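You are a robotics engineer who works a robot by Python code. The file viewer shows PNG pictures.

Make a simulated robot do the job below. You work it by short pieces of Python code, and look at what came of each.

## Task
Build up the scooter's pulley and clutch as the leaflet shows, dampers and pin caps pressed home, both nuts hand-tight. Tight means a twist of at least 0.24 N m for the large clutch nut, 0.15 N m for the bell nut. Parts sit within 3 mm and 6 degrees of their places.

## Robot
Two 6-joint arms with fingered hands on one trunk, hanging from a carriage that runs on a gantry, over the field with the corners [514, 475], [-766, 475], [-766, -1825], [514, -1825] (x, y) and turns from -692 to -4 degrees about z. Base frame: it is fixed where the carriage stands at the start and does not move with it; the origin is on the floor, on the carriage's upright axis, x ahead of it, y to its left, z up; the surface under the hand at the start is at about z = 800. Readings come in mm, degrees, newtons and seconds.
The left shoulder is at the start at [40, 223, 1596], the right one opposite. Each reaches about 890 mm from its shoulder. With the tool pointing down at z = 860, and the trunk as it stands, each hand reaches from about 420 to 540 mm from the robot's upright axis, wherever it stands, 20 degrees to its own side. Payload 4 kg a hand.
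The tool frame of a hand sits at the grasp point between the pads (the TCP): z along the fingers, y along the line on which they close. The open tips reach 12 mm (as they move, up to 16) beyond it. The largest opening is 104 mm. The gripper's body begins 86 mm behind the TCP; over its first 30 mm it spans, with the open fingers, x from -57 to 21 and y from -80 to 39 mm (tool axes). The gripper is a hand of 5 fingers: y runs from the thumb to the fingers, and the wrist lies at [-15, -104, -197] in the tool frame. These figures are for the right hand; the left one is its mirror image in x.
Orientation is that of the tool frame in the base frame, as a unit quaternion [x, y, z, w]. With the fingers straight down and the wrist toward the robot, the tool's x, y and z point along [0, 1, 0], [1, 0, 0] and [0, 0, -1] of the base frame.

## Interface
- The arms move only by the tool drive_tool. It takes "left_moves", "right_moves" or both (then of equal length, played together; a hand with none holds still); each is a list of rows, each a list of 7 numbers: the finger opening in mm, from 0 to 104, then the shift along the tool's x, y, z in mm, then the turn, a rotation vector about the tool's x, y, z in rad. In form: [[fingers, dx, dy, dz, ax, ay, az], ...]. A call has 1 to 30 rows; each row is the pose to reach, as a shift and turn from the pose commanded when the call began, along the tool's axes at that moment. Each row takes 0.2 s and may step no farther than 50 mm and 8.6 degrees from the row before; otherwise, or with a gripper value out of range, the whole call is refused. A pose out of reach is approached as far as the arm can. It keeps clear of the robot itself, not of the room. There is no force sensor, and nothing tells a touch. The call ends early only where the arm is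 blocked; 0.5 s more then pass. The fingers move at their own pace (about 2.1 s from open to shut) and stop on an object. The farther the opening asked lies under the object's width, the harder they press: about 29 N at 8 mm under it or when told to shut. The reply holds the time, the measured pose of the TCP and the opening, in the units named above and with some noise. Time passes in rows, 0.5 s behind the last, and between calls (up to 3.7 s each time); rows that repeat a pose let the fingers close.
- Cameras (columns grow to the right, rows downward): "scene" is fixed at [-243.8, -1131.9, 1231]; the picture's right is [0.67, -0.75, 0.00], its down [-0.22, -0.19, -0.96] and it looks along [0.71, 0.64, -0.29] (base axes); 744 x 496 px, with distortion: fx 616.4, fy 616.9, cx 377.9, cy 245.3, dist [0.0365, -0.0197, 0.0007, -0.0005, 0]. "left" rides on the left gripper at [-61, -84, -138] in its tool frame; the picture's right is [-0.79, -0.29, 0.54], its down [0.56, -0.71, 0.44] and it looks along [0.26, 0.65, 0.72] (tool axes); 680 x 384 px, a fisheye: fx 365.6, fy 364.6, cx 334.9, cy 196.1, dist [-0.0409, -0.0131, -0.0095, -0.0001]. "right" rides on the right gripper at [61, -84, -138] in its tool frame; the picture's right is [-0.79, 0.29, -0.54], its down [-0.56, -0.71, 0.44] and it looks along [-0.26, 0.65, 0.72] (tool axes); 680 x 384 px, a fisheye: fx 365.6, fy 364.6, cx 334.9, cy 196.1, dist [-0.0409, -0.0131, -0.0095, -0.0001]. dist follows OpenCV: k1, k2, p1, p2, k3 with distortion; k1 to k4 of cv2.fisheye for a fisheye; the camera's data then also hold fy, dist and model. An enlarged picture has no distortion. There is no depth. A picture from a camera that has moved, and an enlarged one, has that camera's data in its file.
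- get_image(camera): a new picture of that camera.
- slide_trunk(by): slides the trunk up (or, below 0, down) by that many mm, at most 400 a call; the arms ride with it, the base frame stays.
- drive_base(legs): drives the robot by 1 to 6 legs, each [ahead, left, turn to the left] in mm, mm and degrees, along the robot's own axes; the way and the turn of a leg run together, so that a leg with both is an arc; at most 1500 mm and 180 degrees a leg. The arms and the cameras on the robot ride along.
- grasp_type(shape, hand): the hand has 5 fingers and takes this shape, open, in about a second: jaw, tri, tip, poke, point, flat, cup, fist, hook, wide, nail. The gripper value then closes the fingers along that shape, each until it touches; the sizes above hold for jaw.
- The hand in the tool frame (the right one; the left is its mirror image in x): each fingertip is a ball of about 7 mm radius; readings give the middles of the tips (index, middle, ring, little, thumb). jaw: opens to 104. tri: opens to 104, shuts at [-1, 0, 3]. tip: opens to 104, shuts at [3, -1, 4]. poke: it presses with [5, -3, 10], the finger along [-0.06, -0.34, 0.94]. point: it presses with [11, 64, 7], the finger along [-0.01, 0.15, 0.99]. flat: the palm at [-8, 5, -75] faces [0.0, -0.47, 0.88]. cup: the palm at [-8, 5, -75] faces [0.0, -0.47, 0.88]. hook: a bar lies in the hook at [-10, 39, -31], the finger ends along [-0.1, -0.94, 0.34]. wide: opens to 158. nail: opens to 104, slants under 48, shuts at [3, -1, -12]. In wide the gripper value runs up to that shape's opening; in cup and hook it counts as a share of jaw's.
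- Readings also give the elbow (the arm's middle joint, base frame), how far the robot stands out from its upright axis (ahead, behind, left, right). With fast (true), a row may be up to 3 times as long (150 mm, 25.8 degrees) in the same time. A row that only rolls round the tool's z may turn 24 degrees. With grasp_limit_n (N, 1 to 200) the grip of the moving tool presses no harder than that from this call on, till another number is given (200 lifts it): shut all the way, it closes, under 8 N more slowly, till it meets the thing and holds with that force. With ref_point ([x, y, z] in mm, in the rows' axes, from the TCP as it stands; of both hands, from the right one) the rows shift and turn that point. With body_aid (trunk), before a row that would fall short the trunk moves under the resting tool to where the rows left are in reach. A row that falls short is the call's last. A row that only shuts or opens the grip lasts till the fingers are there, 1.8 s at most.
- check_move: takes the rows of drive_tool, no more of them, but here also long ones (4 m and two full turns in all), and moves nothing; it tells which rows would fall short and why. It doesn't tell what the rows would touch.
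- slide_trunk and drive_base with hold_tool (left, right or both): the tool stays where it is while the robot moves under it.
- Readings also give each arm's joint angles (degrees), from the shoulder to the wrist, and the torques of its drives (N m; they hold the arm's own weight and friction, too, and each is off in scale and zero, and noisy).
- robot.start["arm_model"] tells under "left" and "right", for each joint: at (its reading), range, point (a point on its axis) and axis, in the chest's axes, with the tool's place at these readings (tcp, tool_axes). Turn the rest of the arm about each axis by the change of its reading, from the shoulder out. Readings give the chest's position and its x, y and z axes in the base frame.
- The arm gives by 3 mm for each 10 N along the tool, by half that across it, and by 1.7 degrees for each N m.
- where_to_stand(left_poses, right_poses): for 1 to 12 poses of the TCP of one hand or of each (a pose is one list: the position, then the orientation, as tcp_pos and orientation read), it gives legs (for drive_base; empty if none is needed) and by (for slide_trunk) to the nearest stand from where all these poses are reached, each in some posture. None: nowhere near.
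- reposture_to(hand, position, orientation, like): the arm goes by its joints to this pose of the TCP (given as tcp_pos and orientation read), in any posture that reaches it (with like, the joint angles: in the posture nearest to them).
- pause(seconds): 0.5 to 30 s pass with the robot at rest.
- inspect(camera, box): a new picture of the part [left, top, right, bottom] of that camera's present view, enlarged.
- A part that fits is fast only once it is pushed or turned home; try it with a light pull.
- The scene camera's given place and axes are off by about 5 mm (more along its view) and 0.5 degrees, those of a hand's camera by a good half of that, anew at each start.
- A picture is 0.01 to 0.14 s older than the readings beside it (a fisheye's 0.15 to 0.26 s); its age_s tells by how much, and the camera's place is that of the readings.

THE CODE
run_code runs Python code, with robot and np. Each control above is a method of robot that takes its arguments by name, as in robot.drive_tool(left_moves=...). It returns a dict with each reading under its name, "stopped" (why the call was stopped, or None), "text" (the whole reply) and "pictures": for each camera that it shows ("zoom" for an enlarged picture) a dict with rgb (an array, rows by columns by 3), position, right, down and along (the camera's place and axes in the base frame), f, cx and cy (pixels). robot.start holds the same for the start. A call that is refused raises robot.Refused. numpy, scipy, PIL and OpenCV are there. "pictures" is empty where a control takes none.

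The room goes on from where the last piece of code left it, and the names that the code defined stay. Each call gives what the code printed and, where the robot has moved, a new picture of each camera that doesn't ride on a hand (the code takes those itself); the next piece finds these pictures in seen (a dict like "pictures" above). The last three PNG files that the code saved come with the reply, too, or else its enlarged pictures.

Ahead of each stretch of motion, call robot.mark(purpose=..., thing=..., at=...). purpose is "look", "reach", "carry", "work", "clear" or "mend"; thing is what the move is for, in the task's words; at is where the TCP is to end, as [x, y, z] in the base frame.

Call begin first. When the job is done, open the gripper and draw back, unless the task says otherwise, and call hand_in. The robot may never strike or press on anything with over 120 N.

Request:
begin()

```text
The code runs in /workdir/runs/start0.
clock: 0.0
left_tcp_pos: [592.8, 424.4, 1102.0]
left_orientation: [0.707, 0.707, 0.0, -0.001]
left_grip_width: 103.7
left_shape: jaw
left_fingertips: [[-11.9, 58.4, 3.5], [10.0, 59.2, 4.0], [30.9, 59.0, 0.6], [55.1, 54.5, -17.9], [0.6, -58.9, 1.0]]
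left_joint angles: [21.3, 19.4, 0.0, 72.8, 22.1, -58.2, -6.6]
left_joint torques: [14.37, 7.81, 0.33, 7.87, -0.72, 0.82, -0.05]
left_elbow: [184.7, 335.6, 1304.0]
right_tcp_pos: [335.9, -417.4, 1156.4]
right_orientation: [0.707, 0.707, -0.001, 0.0]
right_grip_width: 103.4
right_shape: jaw
right_fingertips: [[10.6, 57.8, 3.2], [-9.2, 58.8, 4.3], [-30.5, 58.4, -0.6], [-55.1, 55.4, -18.3], [0.4, -58.8, 2.1]]
right_joint angles: [-45.4, 64.2, 0.0, 124.8, 11.0, -38.7, 55.3]
right_joint torques: [3.62, 8.71, 0.11, 4.83, -1.18, 0.4, -0.09]
right_elbow: [-45.9, -533.6, 1465.9]
trunk travel left (down, up): [-769.0, 31.0]
robot x, y, heading: [0.3, 0.2, 0.1]
stands out: [668.0, 118.0, 487.0, 613.0]
chest position: [-0.3, 0.1, 1596.1]
chest axes: [[1.0, 0.0, 0.0], [0.0, 1.0, 0.0], [0.0, 0.0, 1.0]]
at 0 s; pictures: scene
```

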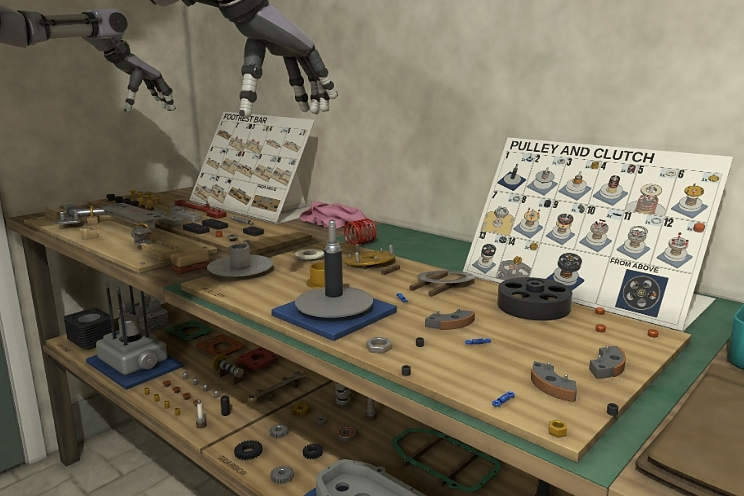

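```python
from PIL import Image
import cv2, json
print(robot.start.keys())
print(robot.start['arm_model'])
def sv(p,name):
    Image.fromarray(p['rgb']).save(name)
r=robot.inspect(camera='scene',box=[460,130,744,335]); print(r['text']); p=r['pictures']['zoom']; print(p['rgb'].shape); sv(p,'a.png')
r=robot.inspect(camera='scene',box=[180,200,480,400]); p=r['pictures']['zoom']; sv(p,'b.png')
r=robot.inspect(camera='scene',box=[400,265,700,465]); p=r['pictures']['zoom']; sv(p,'c.png')
```

```text
dict_keys(['stopped', 'text', 'clock', 'left_tcp_pos', 'left_orientation', 'left_grip_width', 'left_shape', 'left_fingertips', 'left_joint angles', 'left_joint torques', 'left_elbow', 'right_tcp_pos', 'right_orientation', 'right_grip_width', 'right_shape', 'right_fingertips', 'right_joint angles', 'right_joint torques', 'right_elbow', 'trunk travel left (down, up)', 'robot x, y, heading', 'stands out', 'chest position', 'chest axes', 'pictures', 'arm_model'])
{'left': {'at': [21.31, 19.43, 0.0, 72.78, 22.14, -58.19, -6.65], 'range': [[-66.0, 170.0], [-23.0, 147.0], [0.0, 0.0], [2.0, 144.0], [-164.0, 164.0], [-115.0, 115.0], [-172.0, 172.0]], 'point': [[40.0, 152.4, 0.0], [40.0, 223.0, 0.0], [75.4, 257.3, -90.7], [186.1, 337.5, -291.3], [285.7, 356.8, -311.4], [488.1, 439.7, -297.5], [521.2, 439.7, -341.4]], 'axis': [[0.0, -1.0, 0.0], [0.9317, 0.0, 0.3633], [0.0, 0.0, 0.0], [0.1209, -0.943, -0.31], [-0.9913, -0.0985, -0.087], [0.0926, -0.9933, 0.0697], [-0.6018, 0.0, 0.7986]], 'slides': [False, False, False, False, False, False, False], 'tcp': [592.5, 424.7, -494.7], 'tool_axes': [[-0.0001, 1.0, 0.0], [1.0, 0.0001, 0.0], [0.0, 0.0, -1.0]]}, 'right': {'at': [-45.42, 64.15, 0.0, 124.84, 10.96, -38.67, 55.35], 'range': [[-66.0, 170.0], [-23.0, 147.0], [0.0, 0.0], [2.0, 144.0], [-164.0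, 164.0], [-115.0, 115.0], [-172.0, 172.0]], 'point': [[40.0, -152.3, 0.0], [40.0, -223.0, 0.0], [7.9, -315.9, -31.6], [-45.6, -532.7, -126.9], [33.3, -504.2, -187.3], [232.7, -431.8, -242.4], [265.8, -431.8, -286.3]], 'axis': [[0.0, -1.0, 0.0], [-0.7019, 0.0, 0.7123], [0.0, 0.0, 0.0], [0.641, -0.436, 0.6317], [0.7535, 0.5141, -0.4098], [0.6571, -0.5685, 0.495], [0.6018, 0.0001, -0.7986]], 'slides': [False, False, False, False, False, False, False], 'tcp': [337.1, -416.8, -439.6], 'tool_axes': [[-0.0002, 1.0, 0.0], [1.0, 0.0002, 0.0], [0.0, 0.0, -1.0]]}}
2.45 times; it has an f, cx and cy of its own
(500, 744, 3)
at 0 s; pictures: a.png, b.png, c.png
```

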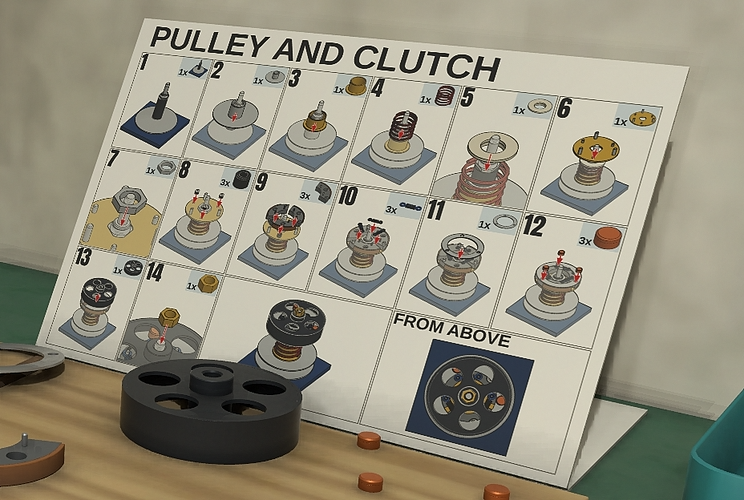

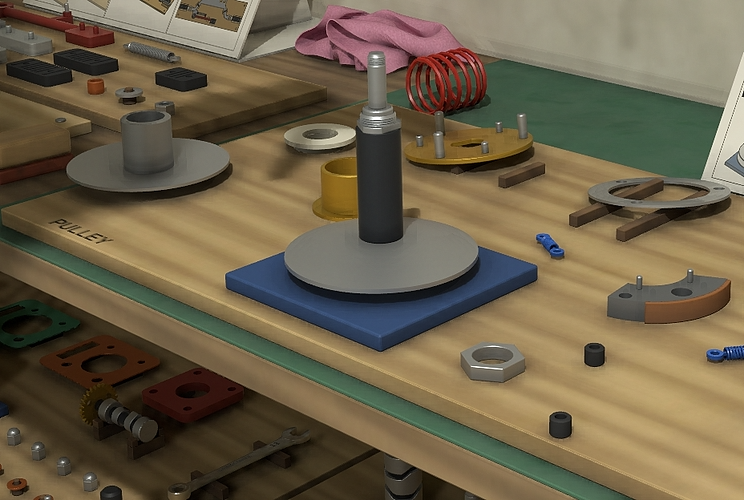

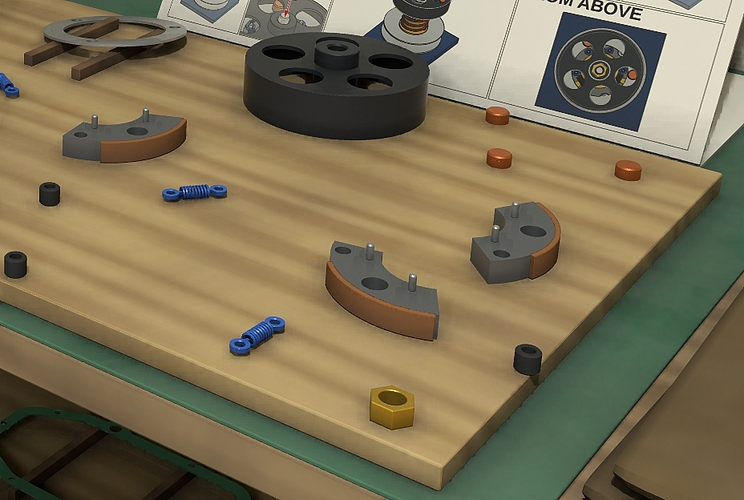

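```python
def zoom(box,name,cam='scene',scale=1):
    r=robot.inspect(camera=cam,box=[int(b) for b in box]); p=r['pictures']['zoom']
    im=Image.fromarray(p['rgb'])
    if scale!=1: im=im.resize((int(im.width*scale),int(im.height*scale)),Image.LANCZOS)
    im.save(name); return p
zoom([492,146,612,226],'a.png',scale=1.7)
zoom([596,152,716,232],'b.png',scale=1.7)
zoom([478,185,598,265],'c.png',scale=1.7)
```

```text
at 0 s; pictures: a.png, b.png, c.png
```

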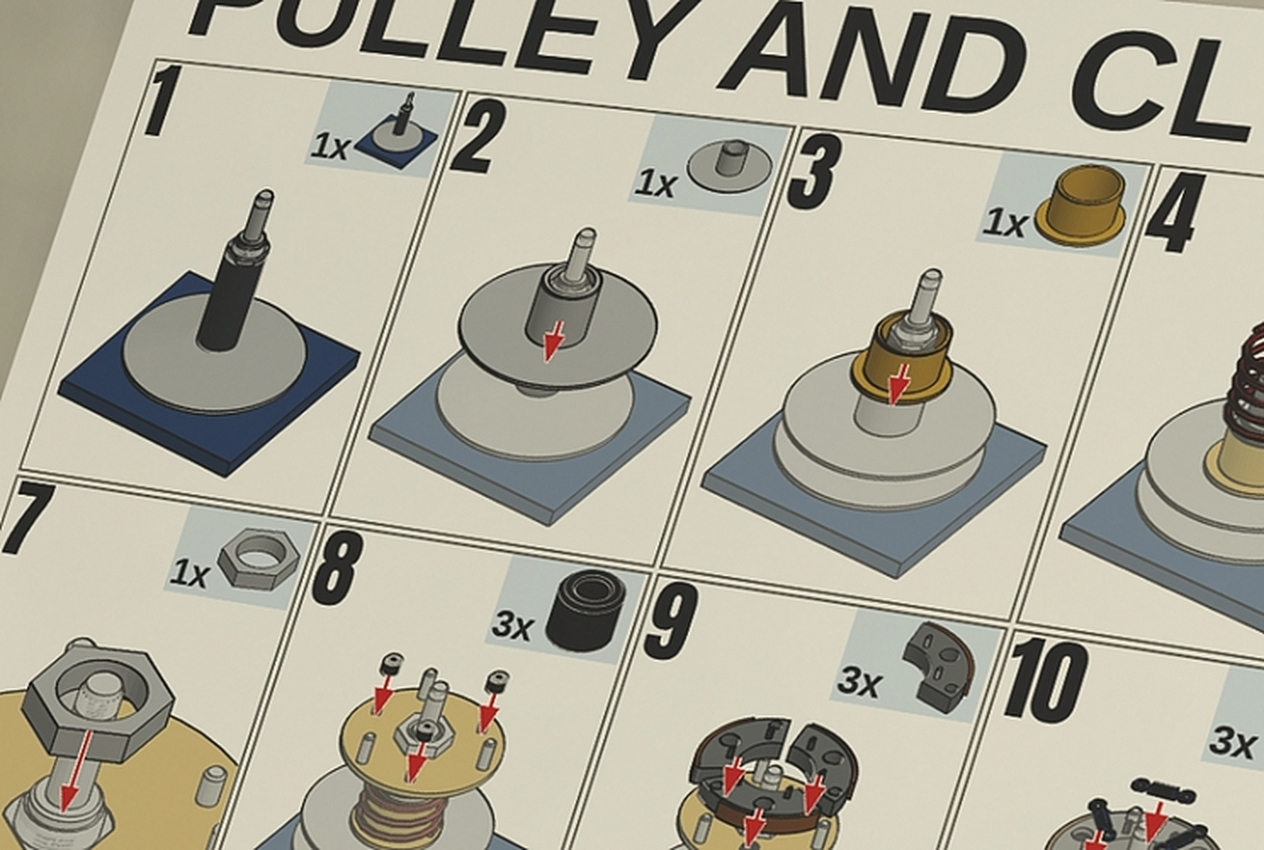

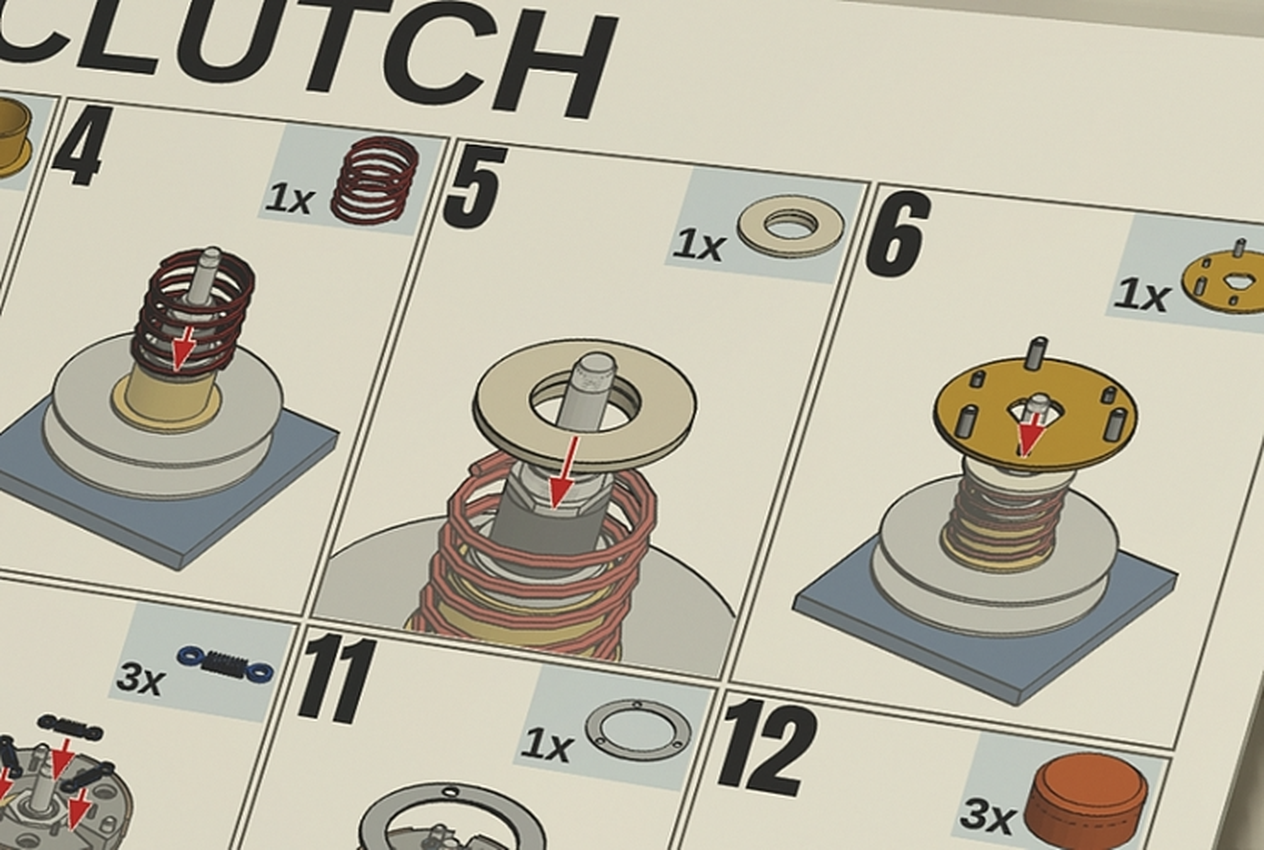

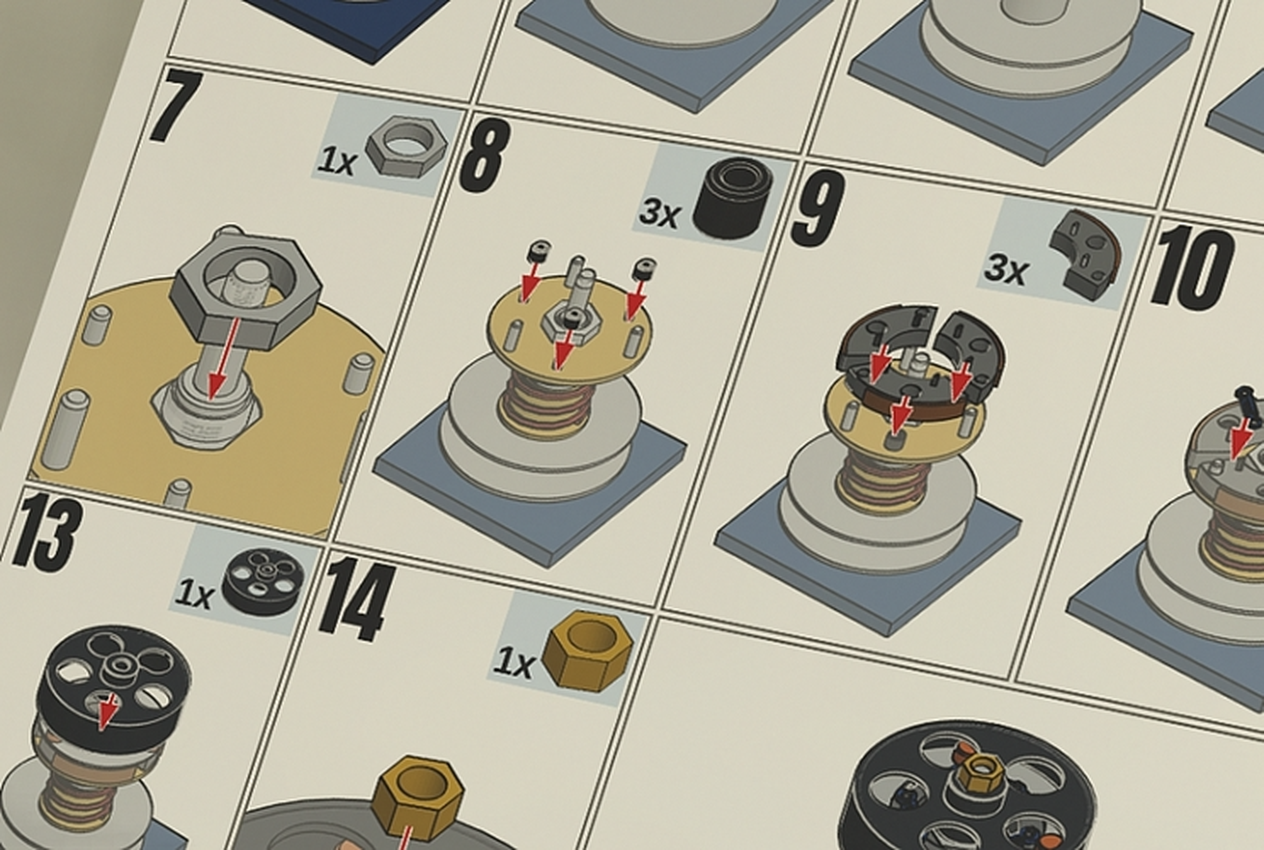

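```python
zoom([585,195,715,275],'a.png',scale=1.7)
zoom([465,225,605,305],'b.png',scale=1.7)
zoom([590,250,700,325],'c.png',scale=1.7)
```

```text
at 0 s; pictures: a.png, b.png, c.png
```

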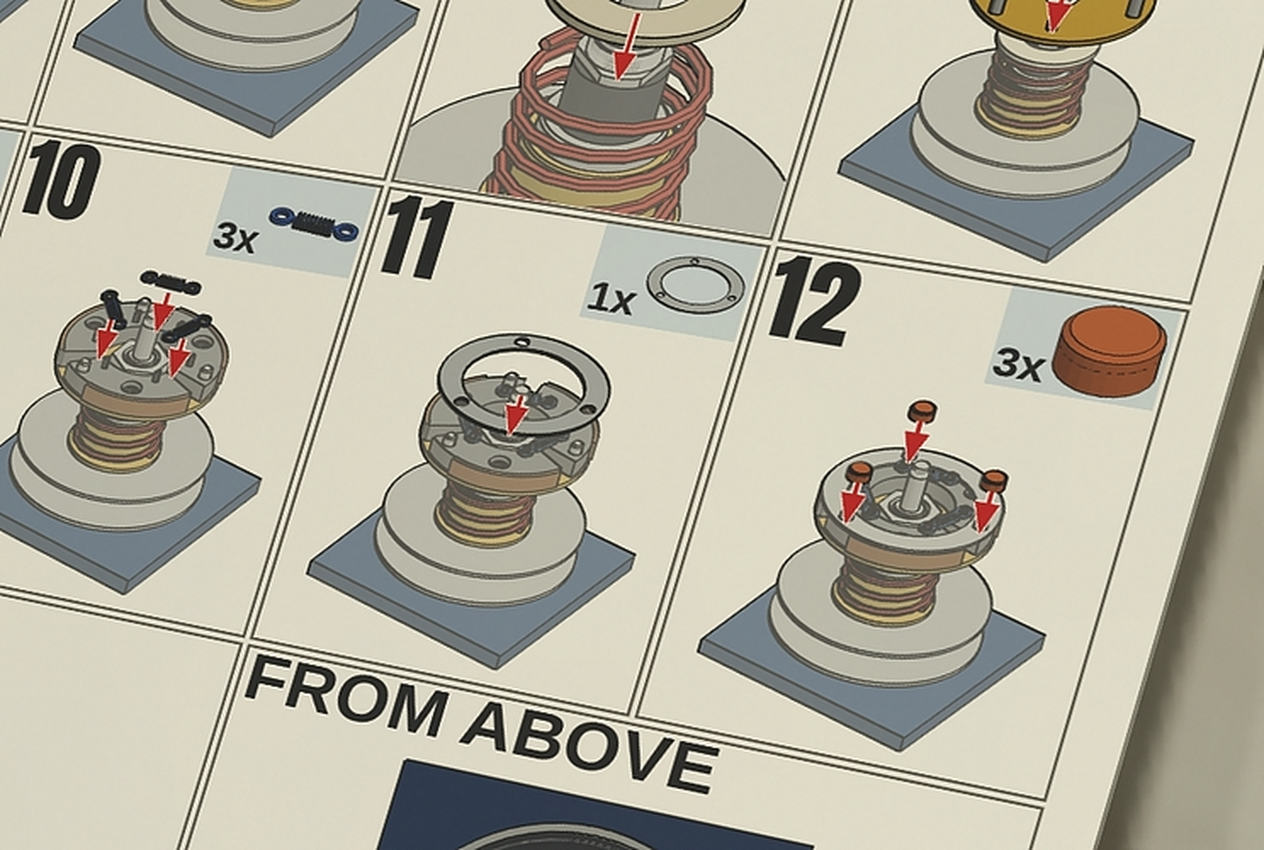

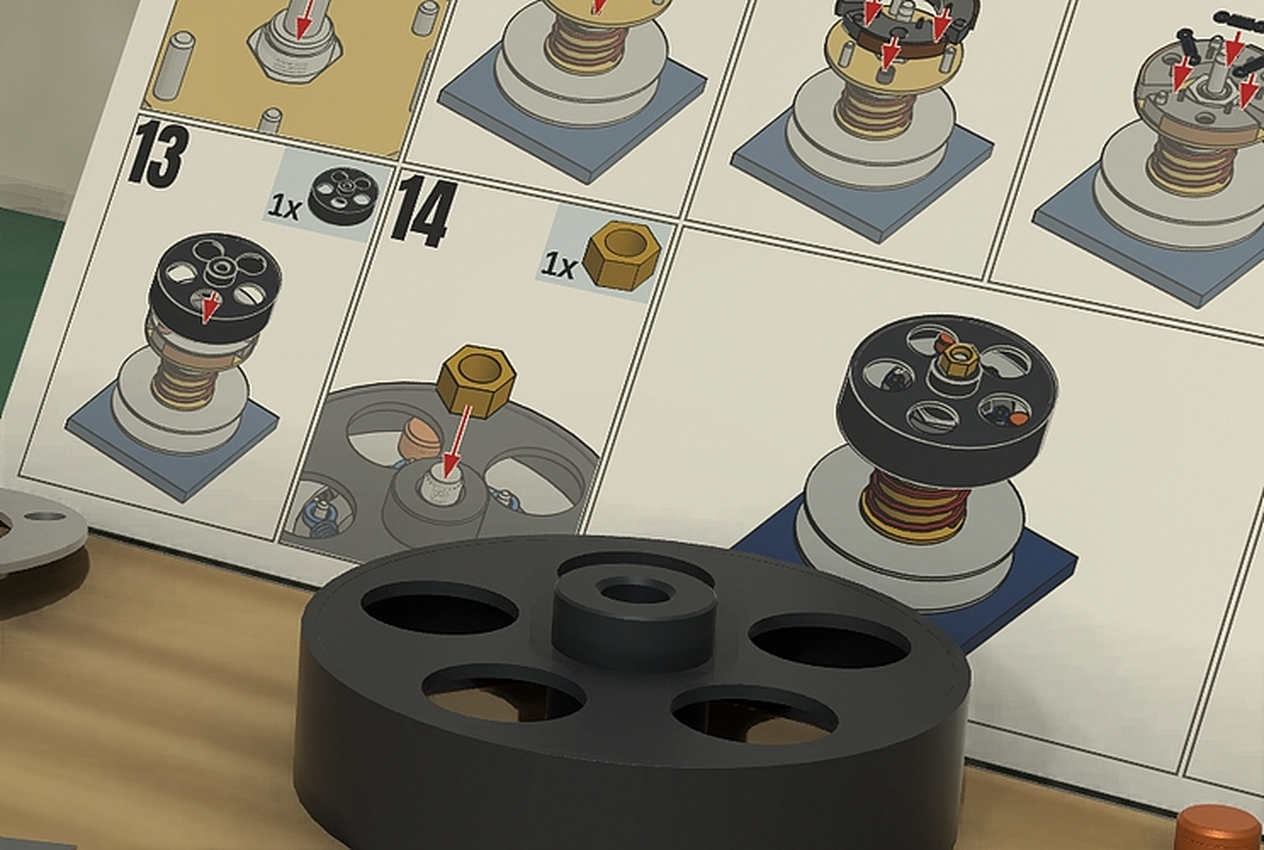

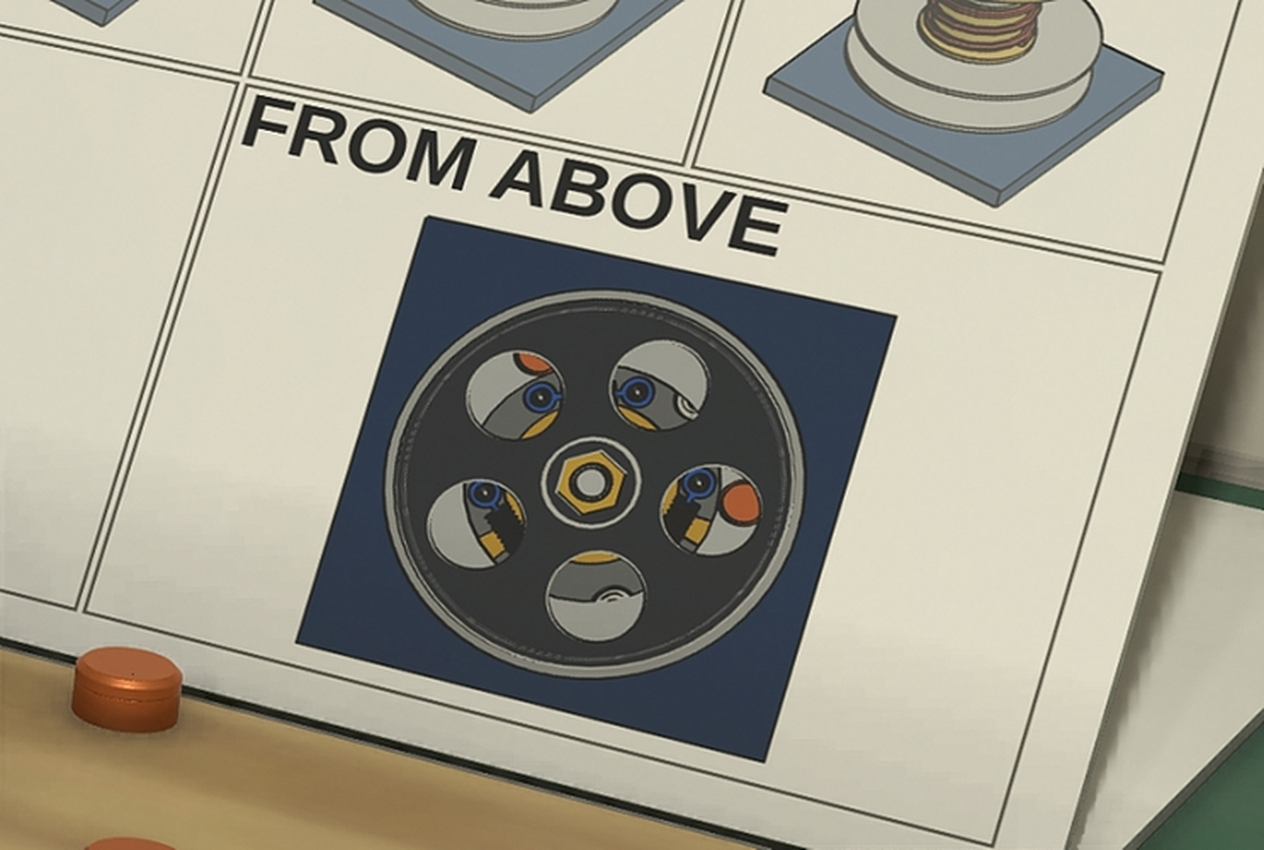

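```python
r=robot.get_image(camera='right'); pr0=r['pictures']['right']; print({k:v for k,v in pr0.items() if k!='rgb'}); print(r.keys())
Image.fromarray(pr0['rgb']).resize((1360,768),Image.LANCZOS).save('a.png')
r=robot.get_image(camera='left'); pl0=r['pictures']['left']; Image.fromarray(pl0['rgb']).resize((1360,768),Image.LANCZOS).save('b.png')
r=robot.get_image(camera='scene'); ps0=r['pictures']['scene']; print({k:v for k,v in ps0.items() if k!='rgb'})
p=zoom([285,205,405,285],'c.png',scale=1.7); print({k:v for k,v in p.items() if k!='rgb'})
import time
```

```text
{'position': array([ 252.6, -356.5, 1294.9]), 'right': array([ 0.2897, -0.788 ,  0.5431]), 'down': array([-0.7057, -0.5592, -0.4349]), 'along': array([ 0.6465, -0.2573, -0.7182]), 'f': 365.6, 'cx': 334.9, 'cy': 196.1, 'fy': 364.6, 'dist': array([-0.0409, -0.0131, -0.0095, -0.0001]), 'model': 'fisheye', 'age_s': 0.219}
dict_keys(['stopped', 'text', 'taken', 'pictures'])
{'position': array([ -243.8, -1131.9,  1231. ]), 'right': array([ 0.6661, -0.7459,  0.    ]), 'down': array([-0.218 , -0.1946, -0.9564]), 'along': array([ 0.7133,  0.637 , -0.2922]), 'f': 616.4, 'cx': 377.9, 'cy': 245.3, 'fy': 616.9, 'dist': array([ 0.0365, -0.0197,  0.0007, -0.0005,  0.    ]), 'model': 'radial', 'age_s': 0.084}
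{'position': array([ -243.8, -1131.9,  1231. ]), 'right': array([ 0.6661, -0.7459,  0.    ]), 'down': array([-0.218 , -0.1946, -0.9564]), 'along': array([ 0.7133,  0.637 , -0.2922]), 'f': 3826.3, 'cx': 575.8, 'cy': 252.0, 'age_s': 0.084}
at 0 s; pictures: a.png, b.png, c.png
```

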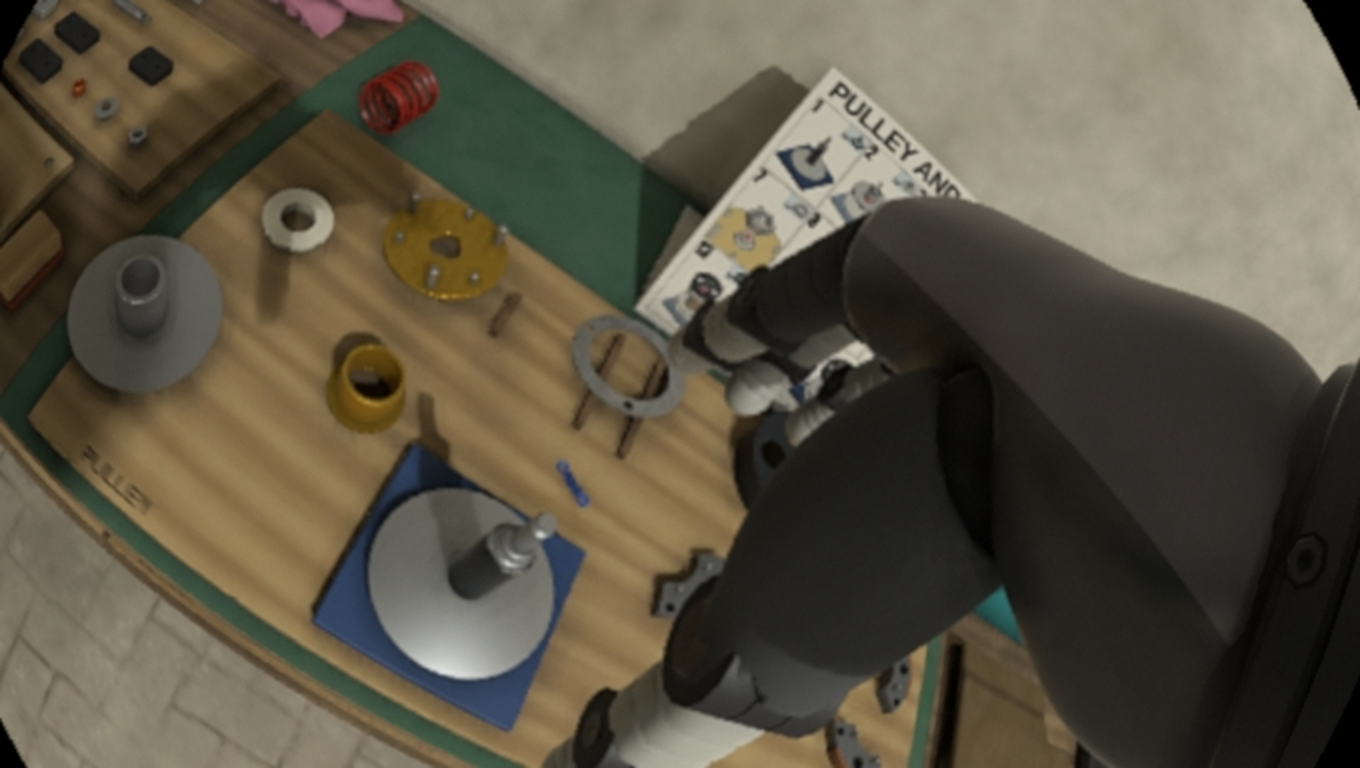

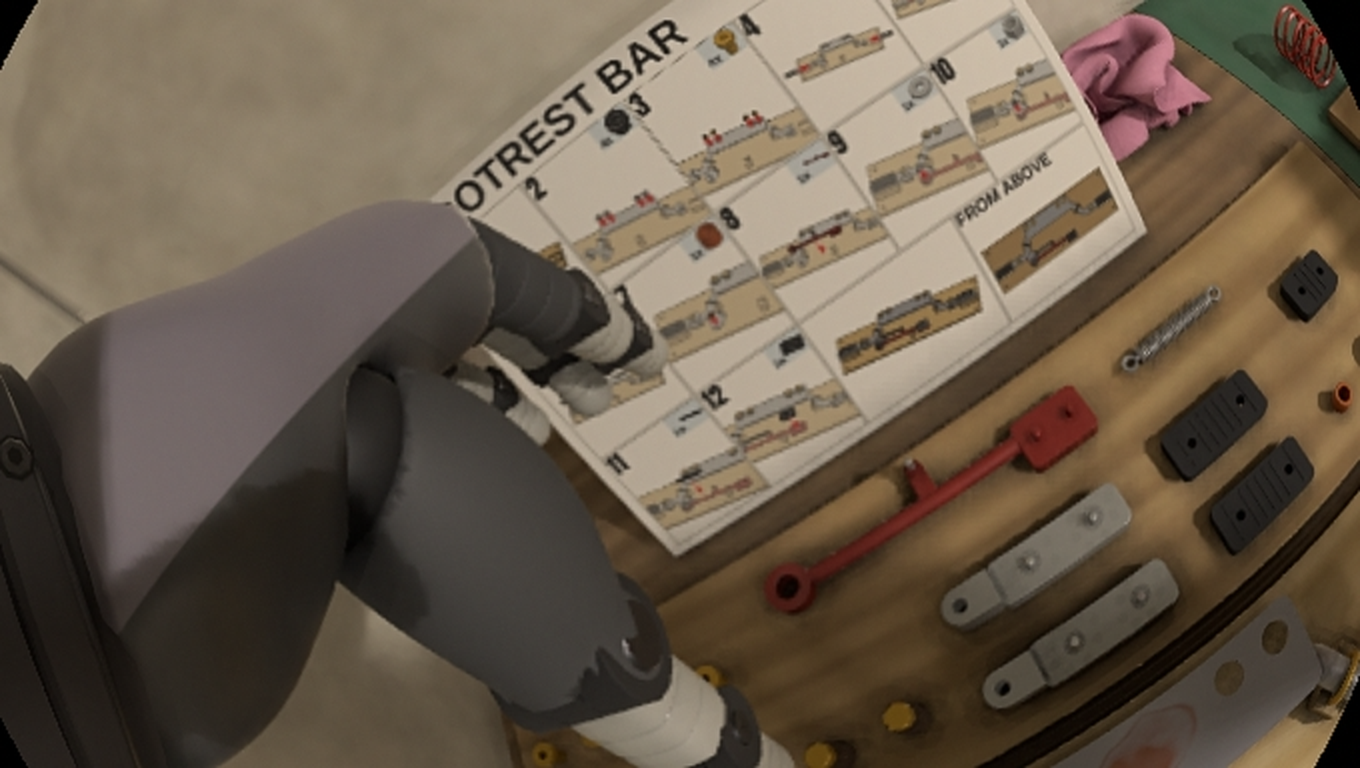

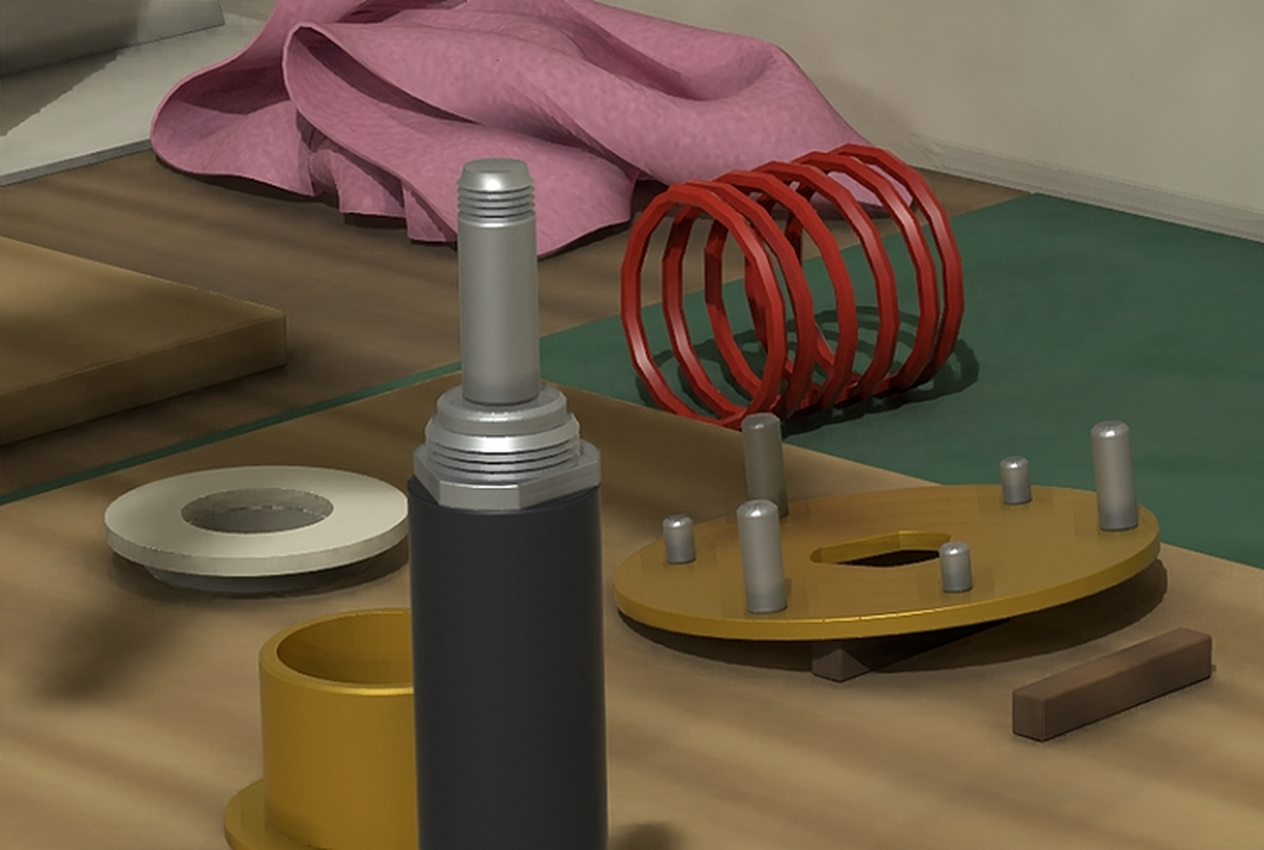

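```python
import pickle, os
from scipy.spatial.transform import Rotation as Rot
from scipy.optimize import least_squares
def camR(p): 
    M=np.array([p['right'],p['down'],p['along']],float)
    U,_,Vt=np.linalg.svd(M); return U@Vt
def proj(p,P):
    P=np.atleast_2d(np.array(P,float)); X=(P-p['position'])@camR(p).T
    f=p['f']; fy=p.get('fy',f); m=p.get('model',None)
    a=X[:,0]/X[:,2]; b=X[:,1]/X[:,2]
    if m=='fisheye':
        r=np.hypot(X[:,0],X[:,1]); th=np.arctan2(r,X[:,2]); k=p['dist']
        td=th*(1+k[0]*th**2+k[1]*th**4+k[2]*th**6+k[3]*th**8)
        a=td*X[:,0]/np.maximum(r,1e-9); b=td*X[:,1]/np.maximum(r,1e-9)
    elif m=='radial':
        k1,k2,p1,p2,k3=p['dist']; r2=a*a+b*b; d=1+k1*r2+k2*r2**2+k3*r2**3
        a,b=a*d+2*p1*a*b+p2*(r2+2*a*a), b*d+p1*(r2+2*b*b)+2*p2*a*b
    return np.c_[f*a+p['cx'],fy*b+p['cy']]
def ray(p,uv):
    f=p['f']; fy=p.get('fy',f); m=p.get('model',None)
    a=(uv[0]-p['cx'])/f; b=(uv[1]-p['cy'])/fy
    if m=='fisheye':
        td=np.hypot(a,b); k=p['dist']; th=td
        for i in range(30): th=td/(1+k[0]*th**2+k[1]*th**4+k[2]*th**6+k[3]*th**8)
        d=np.array([np.sin(th)*a/max(td,1e-9),np.sin(th)*b/max(td,1e-9),np.cos(th)])
    elif m=='radial':
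        q=cv2.undistortPoints(np.array([[[a,b]]]),np.eye(3),np.array(p['dist']))[0,0]; d=np.array([q[0],q[1],1])
    else: d=np.array([a,b,1.])
    d=camR(p).T@d; return d/np.linalg.norm(d)
def onz(p,uv,z):
    d=ray(p,uv); return p['position']+d*(z-p['position'][2])/d[2]
def tri(obs):
    A=np.zeros((3,3)); b=np.zeros(3)
    for p,uv in obs:
        d=ray(p,uv); M=np.eye(3)-np.outer(d,d); A+=M; b+=M@p['position']
    X=np.linalg.solve(A,b)
    res=[np.linalg.norm(np.cross(ray(p,uv),X-p['position'])) for p,uv in obs]
    return X,np.round(res,2)
np.set_printoptions(precision=2,suppress=True,linewidth=150)
def up(p,s):
    q=dict(p); im=Image.fromarray(p['rgb']); q['rgb']=np.array(im.resize((int(round(im.width*s)),int(round(im.height*s))),Image.LANCZOS))
    q['f']=p['f']*s; q['cx']=(p['cx']+.5)*s-.5; q['cy']=(p['cy']+.5)*s-.5
    if 'fy' in p: q['fy']=p['fy']*s
    return q
def Z(cam,box,name=None,s=2):
    r=robot.inspect(camera=cam,box=[int(round(b)) for b in box]); p=up(r['pictures']['zoom'],s)
    if name: Image.fromarray(p['rgb']).save(name)
    return p
zr1=Z('right',[130,60,290,170],'a.png'); zr2=Z('right',[150,215,310,375],'b.png'); zr3=Z('right',[20,80,220,230],'c.png')
for z in (zr1,zr2,zr3): print(z['rgb'].shape,{k:v for k,v in z.items() if k!='rgb'})
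```

```text
(1360, 1360, 3) {'position': array([ 252.6, -356.5, 1294.9]), 'right': array([ 0.29, -0.79,  0.54]), 'down': array([-0.71, -0.56, -0.43]), 'along': array([ 0.65, -0.26, -0.72]), 'f': 2417.8, 'cx': 1659.5, 'cy': 1319.7, 'age_s': 0.219}
(1360, 1360, 3) {'position': array([ 252.6, -356.5, 1294.9]), 'right': array([ 0.29, -0.79,  0.54]), 'down': array([-0.71, -0.56, -0.43]), 'along': array([ 0.65, -0.26, -0.72]), 'f': 2402.6, 'cx': 1524.5, 'cy': -121.1, 'age_s': 0.219}
(1360, 1360, 3) {'position': array([ 252.6, -356.5, 1294.9]), 'right': array([ 0.29, -0.79,  0.54]), 'down': array([-0.71, -0.56, -0.43]), 'along': array([ 0.65, -0.26, -0.72]), 'f': 1284.4, 'cx': 1780.9, 'cy': 920.7, 'age_s': 0.219}
at 0 s; pictures: a.png, b.png, c.png
```

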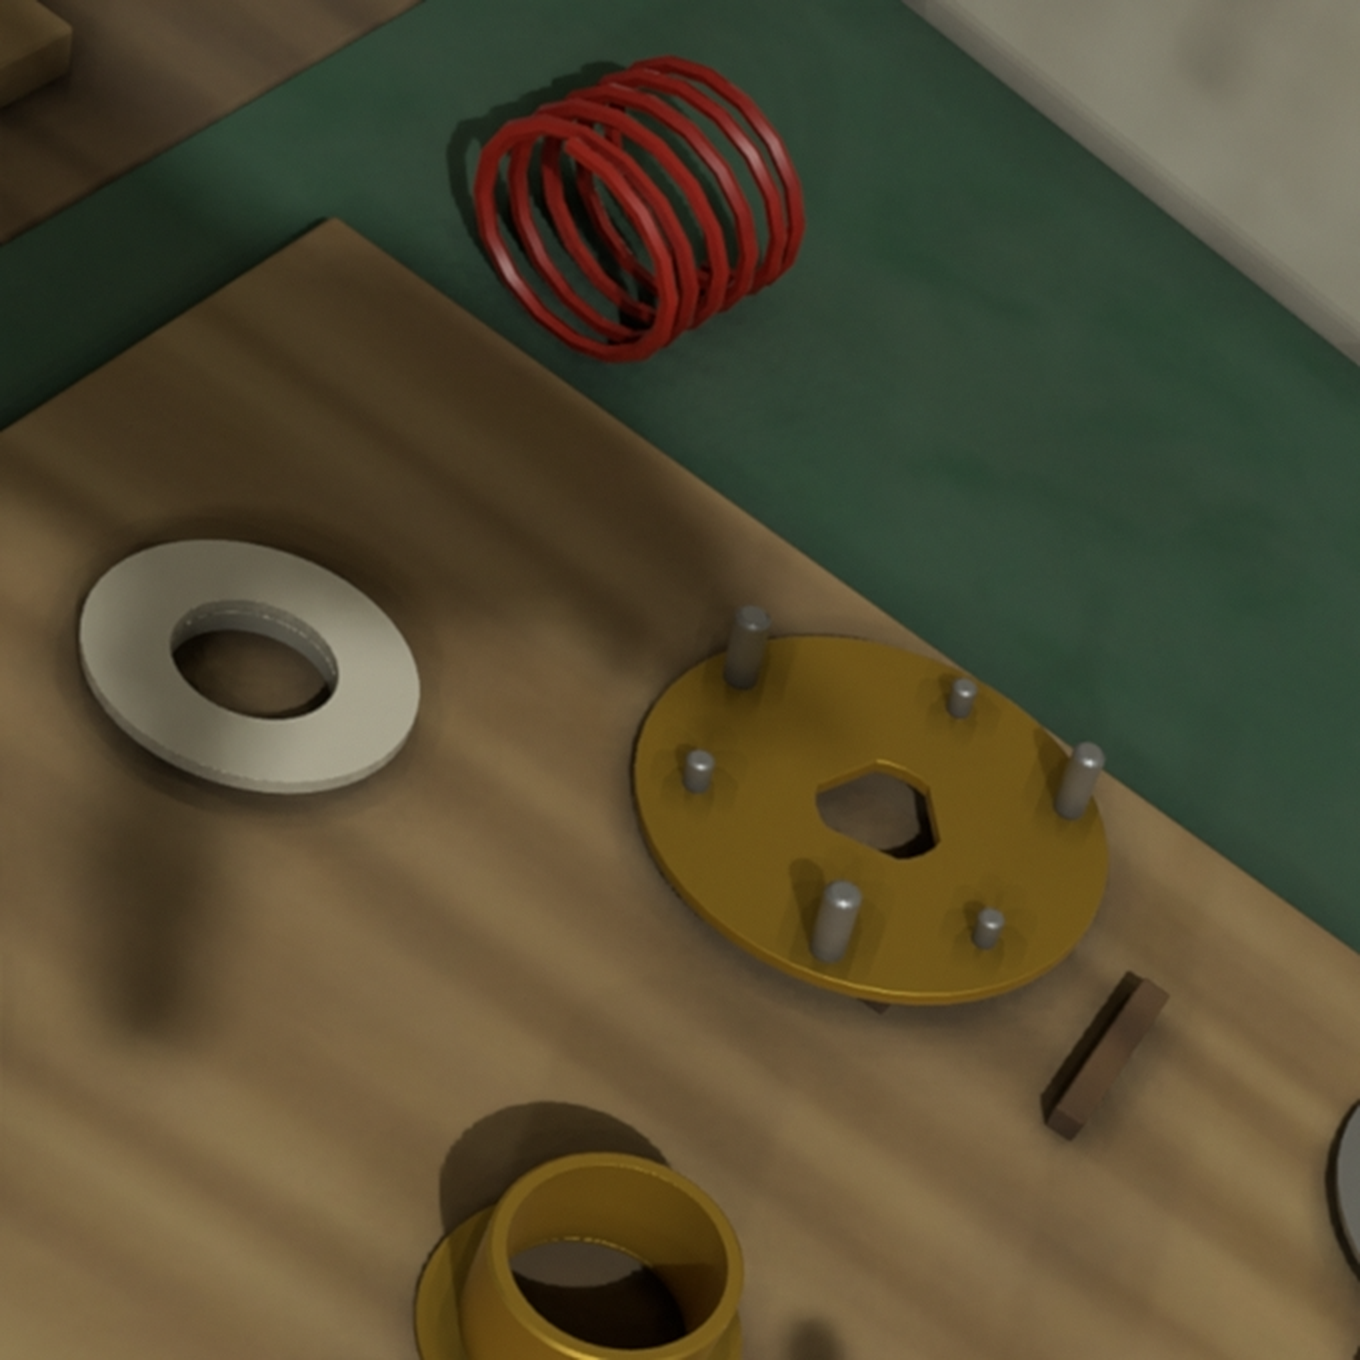

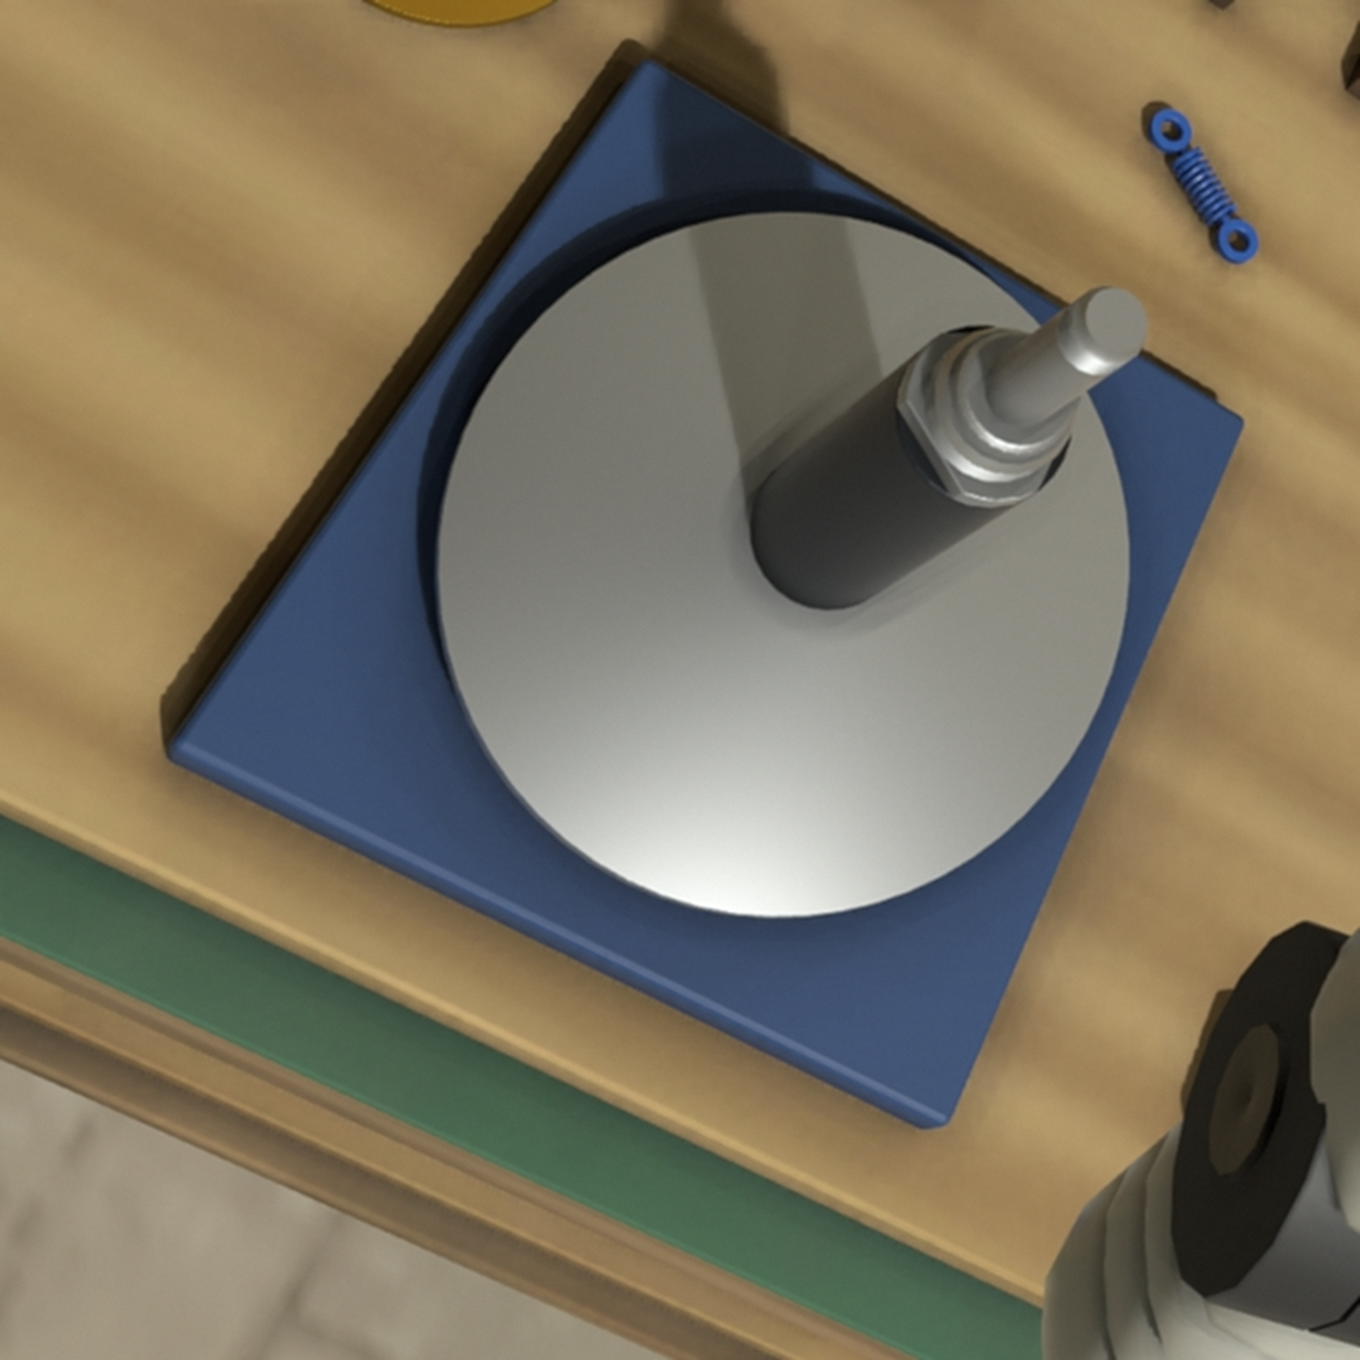

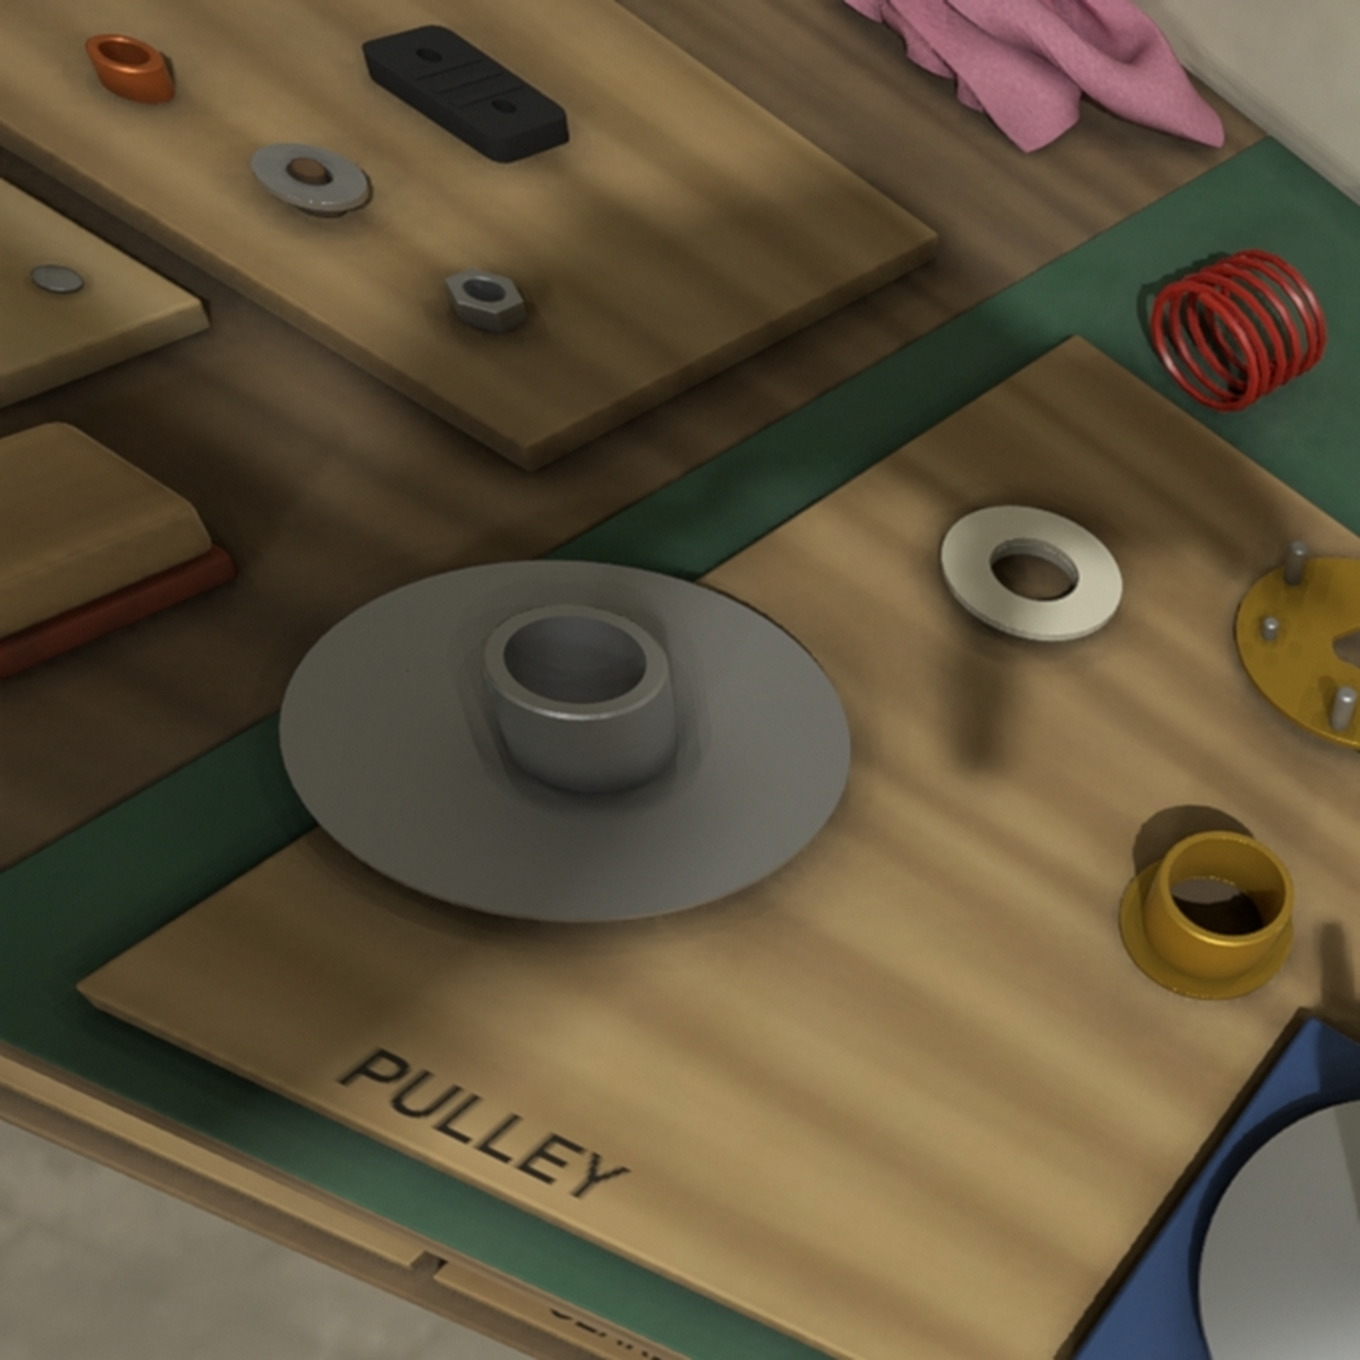

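```python
zs1=Z('scene',[262,215,412,345],'a.png'); zs2=Z('scene',[175,215,335,315],'b.png'); zs3=Z('scene',[285,205,405,285],None,s=1.7)
for z in (zs1,zs2): print(z['rgb'].shape,z['f'],z['cx'],z['cy'])
# features
pairs={'shafttop':((zs3,(496,166)),(zr2,(1115,318))),
'pinL1':((zs3,(762,417)),(zr1,(753,616))),
'pinL2':((zs3,(758,504)),(zr1,(843,892))),
'pinL3':((zs3,(1110,425)),(zr1,(1089,752))),
'pinS1':((zs3,(678,519)),(zr1,(700,759))),
'pinS2':((zs3,(955,545)),(zr1,(991,917))),
'pinS3':((zs3,(1014,460)),(zr1,(965,688))),
'washer':((zs3,(258,510)),(zr1,(254,658))),
'boardcorner':((zs3,(462,363)),(zr1,(334,219))),
}
for k,v in pairs.items(): print(k,*tri(v))
```

```text
(1000, 1488, 3) 4753.4 1059.3 233.7
(1000, 1488, 3) 5759.0 1888.3 316.9
shafttop [ 420.66 -437.66  978.98] [2. 2.]
pinL1 [ 681.15 -242.64  840.07] [2.91 2.91]
pinL2 [ 620.86 -299.25  847.71] [2.73 2.73]
pinL3 [ 699.98 -321.68  850.25] [2.37 2.37]
pinS1 [ 644.34 -254.17  829.4 ] [2.86 2.86]
pinS2 [ 647.43 -326.88  838.88] [2.59 2.59]
pinS3 [ 709.18 -287.67  833.67] [2.59 2.59]
washer [ 600.53 -176.17  825.3 ] [3.3 3.3]
boardcorner [ 728.73 -105.1   815.18] [1.43 1.43]
at 0 s; pictures: a.png, b.png
```

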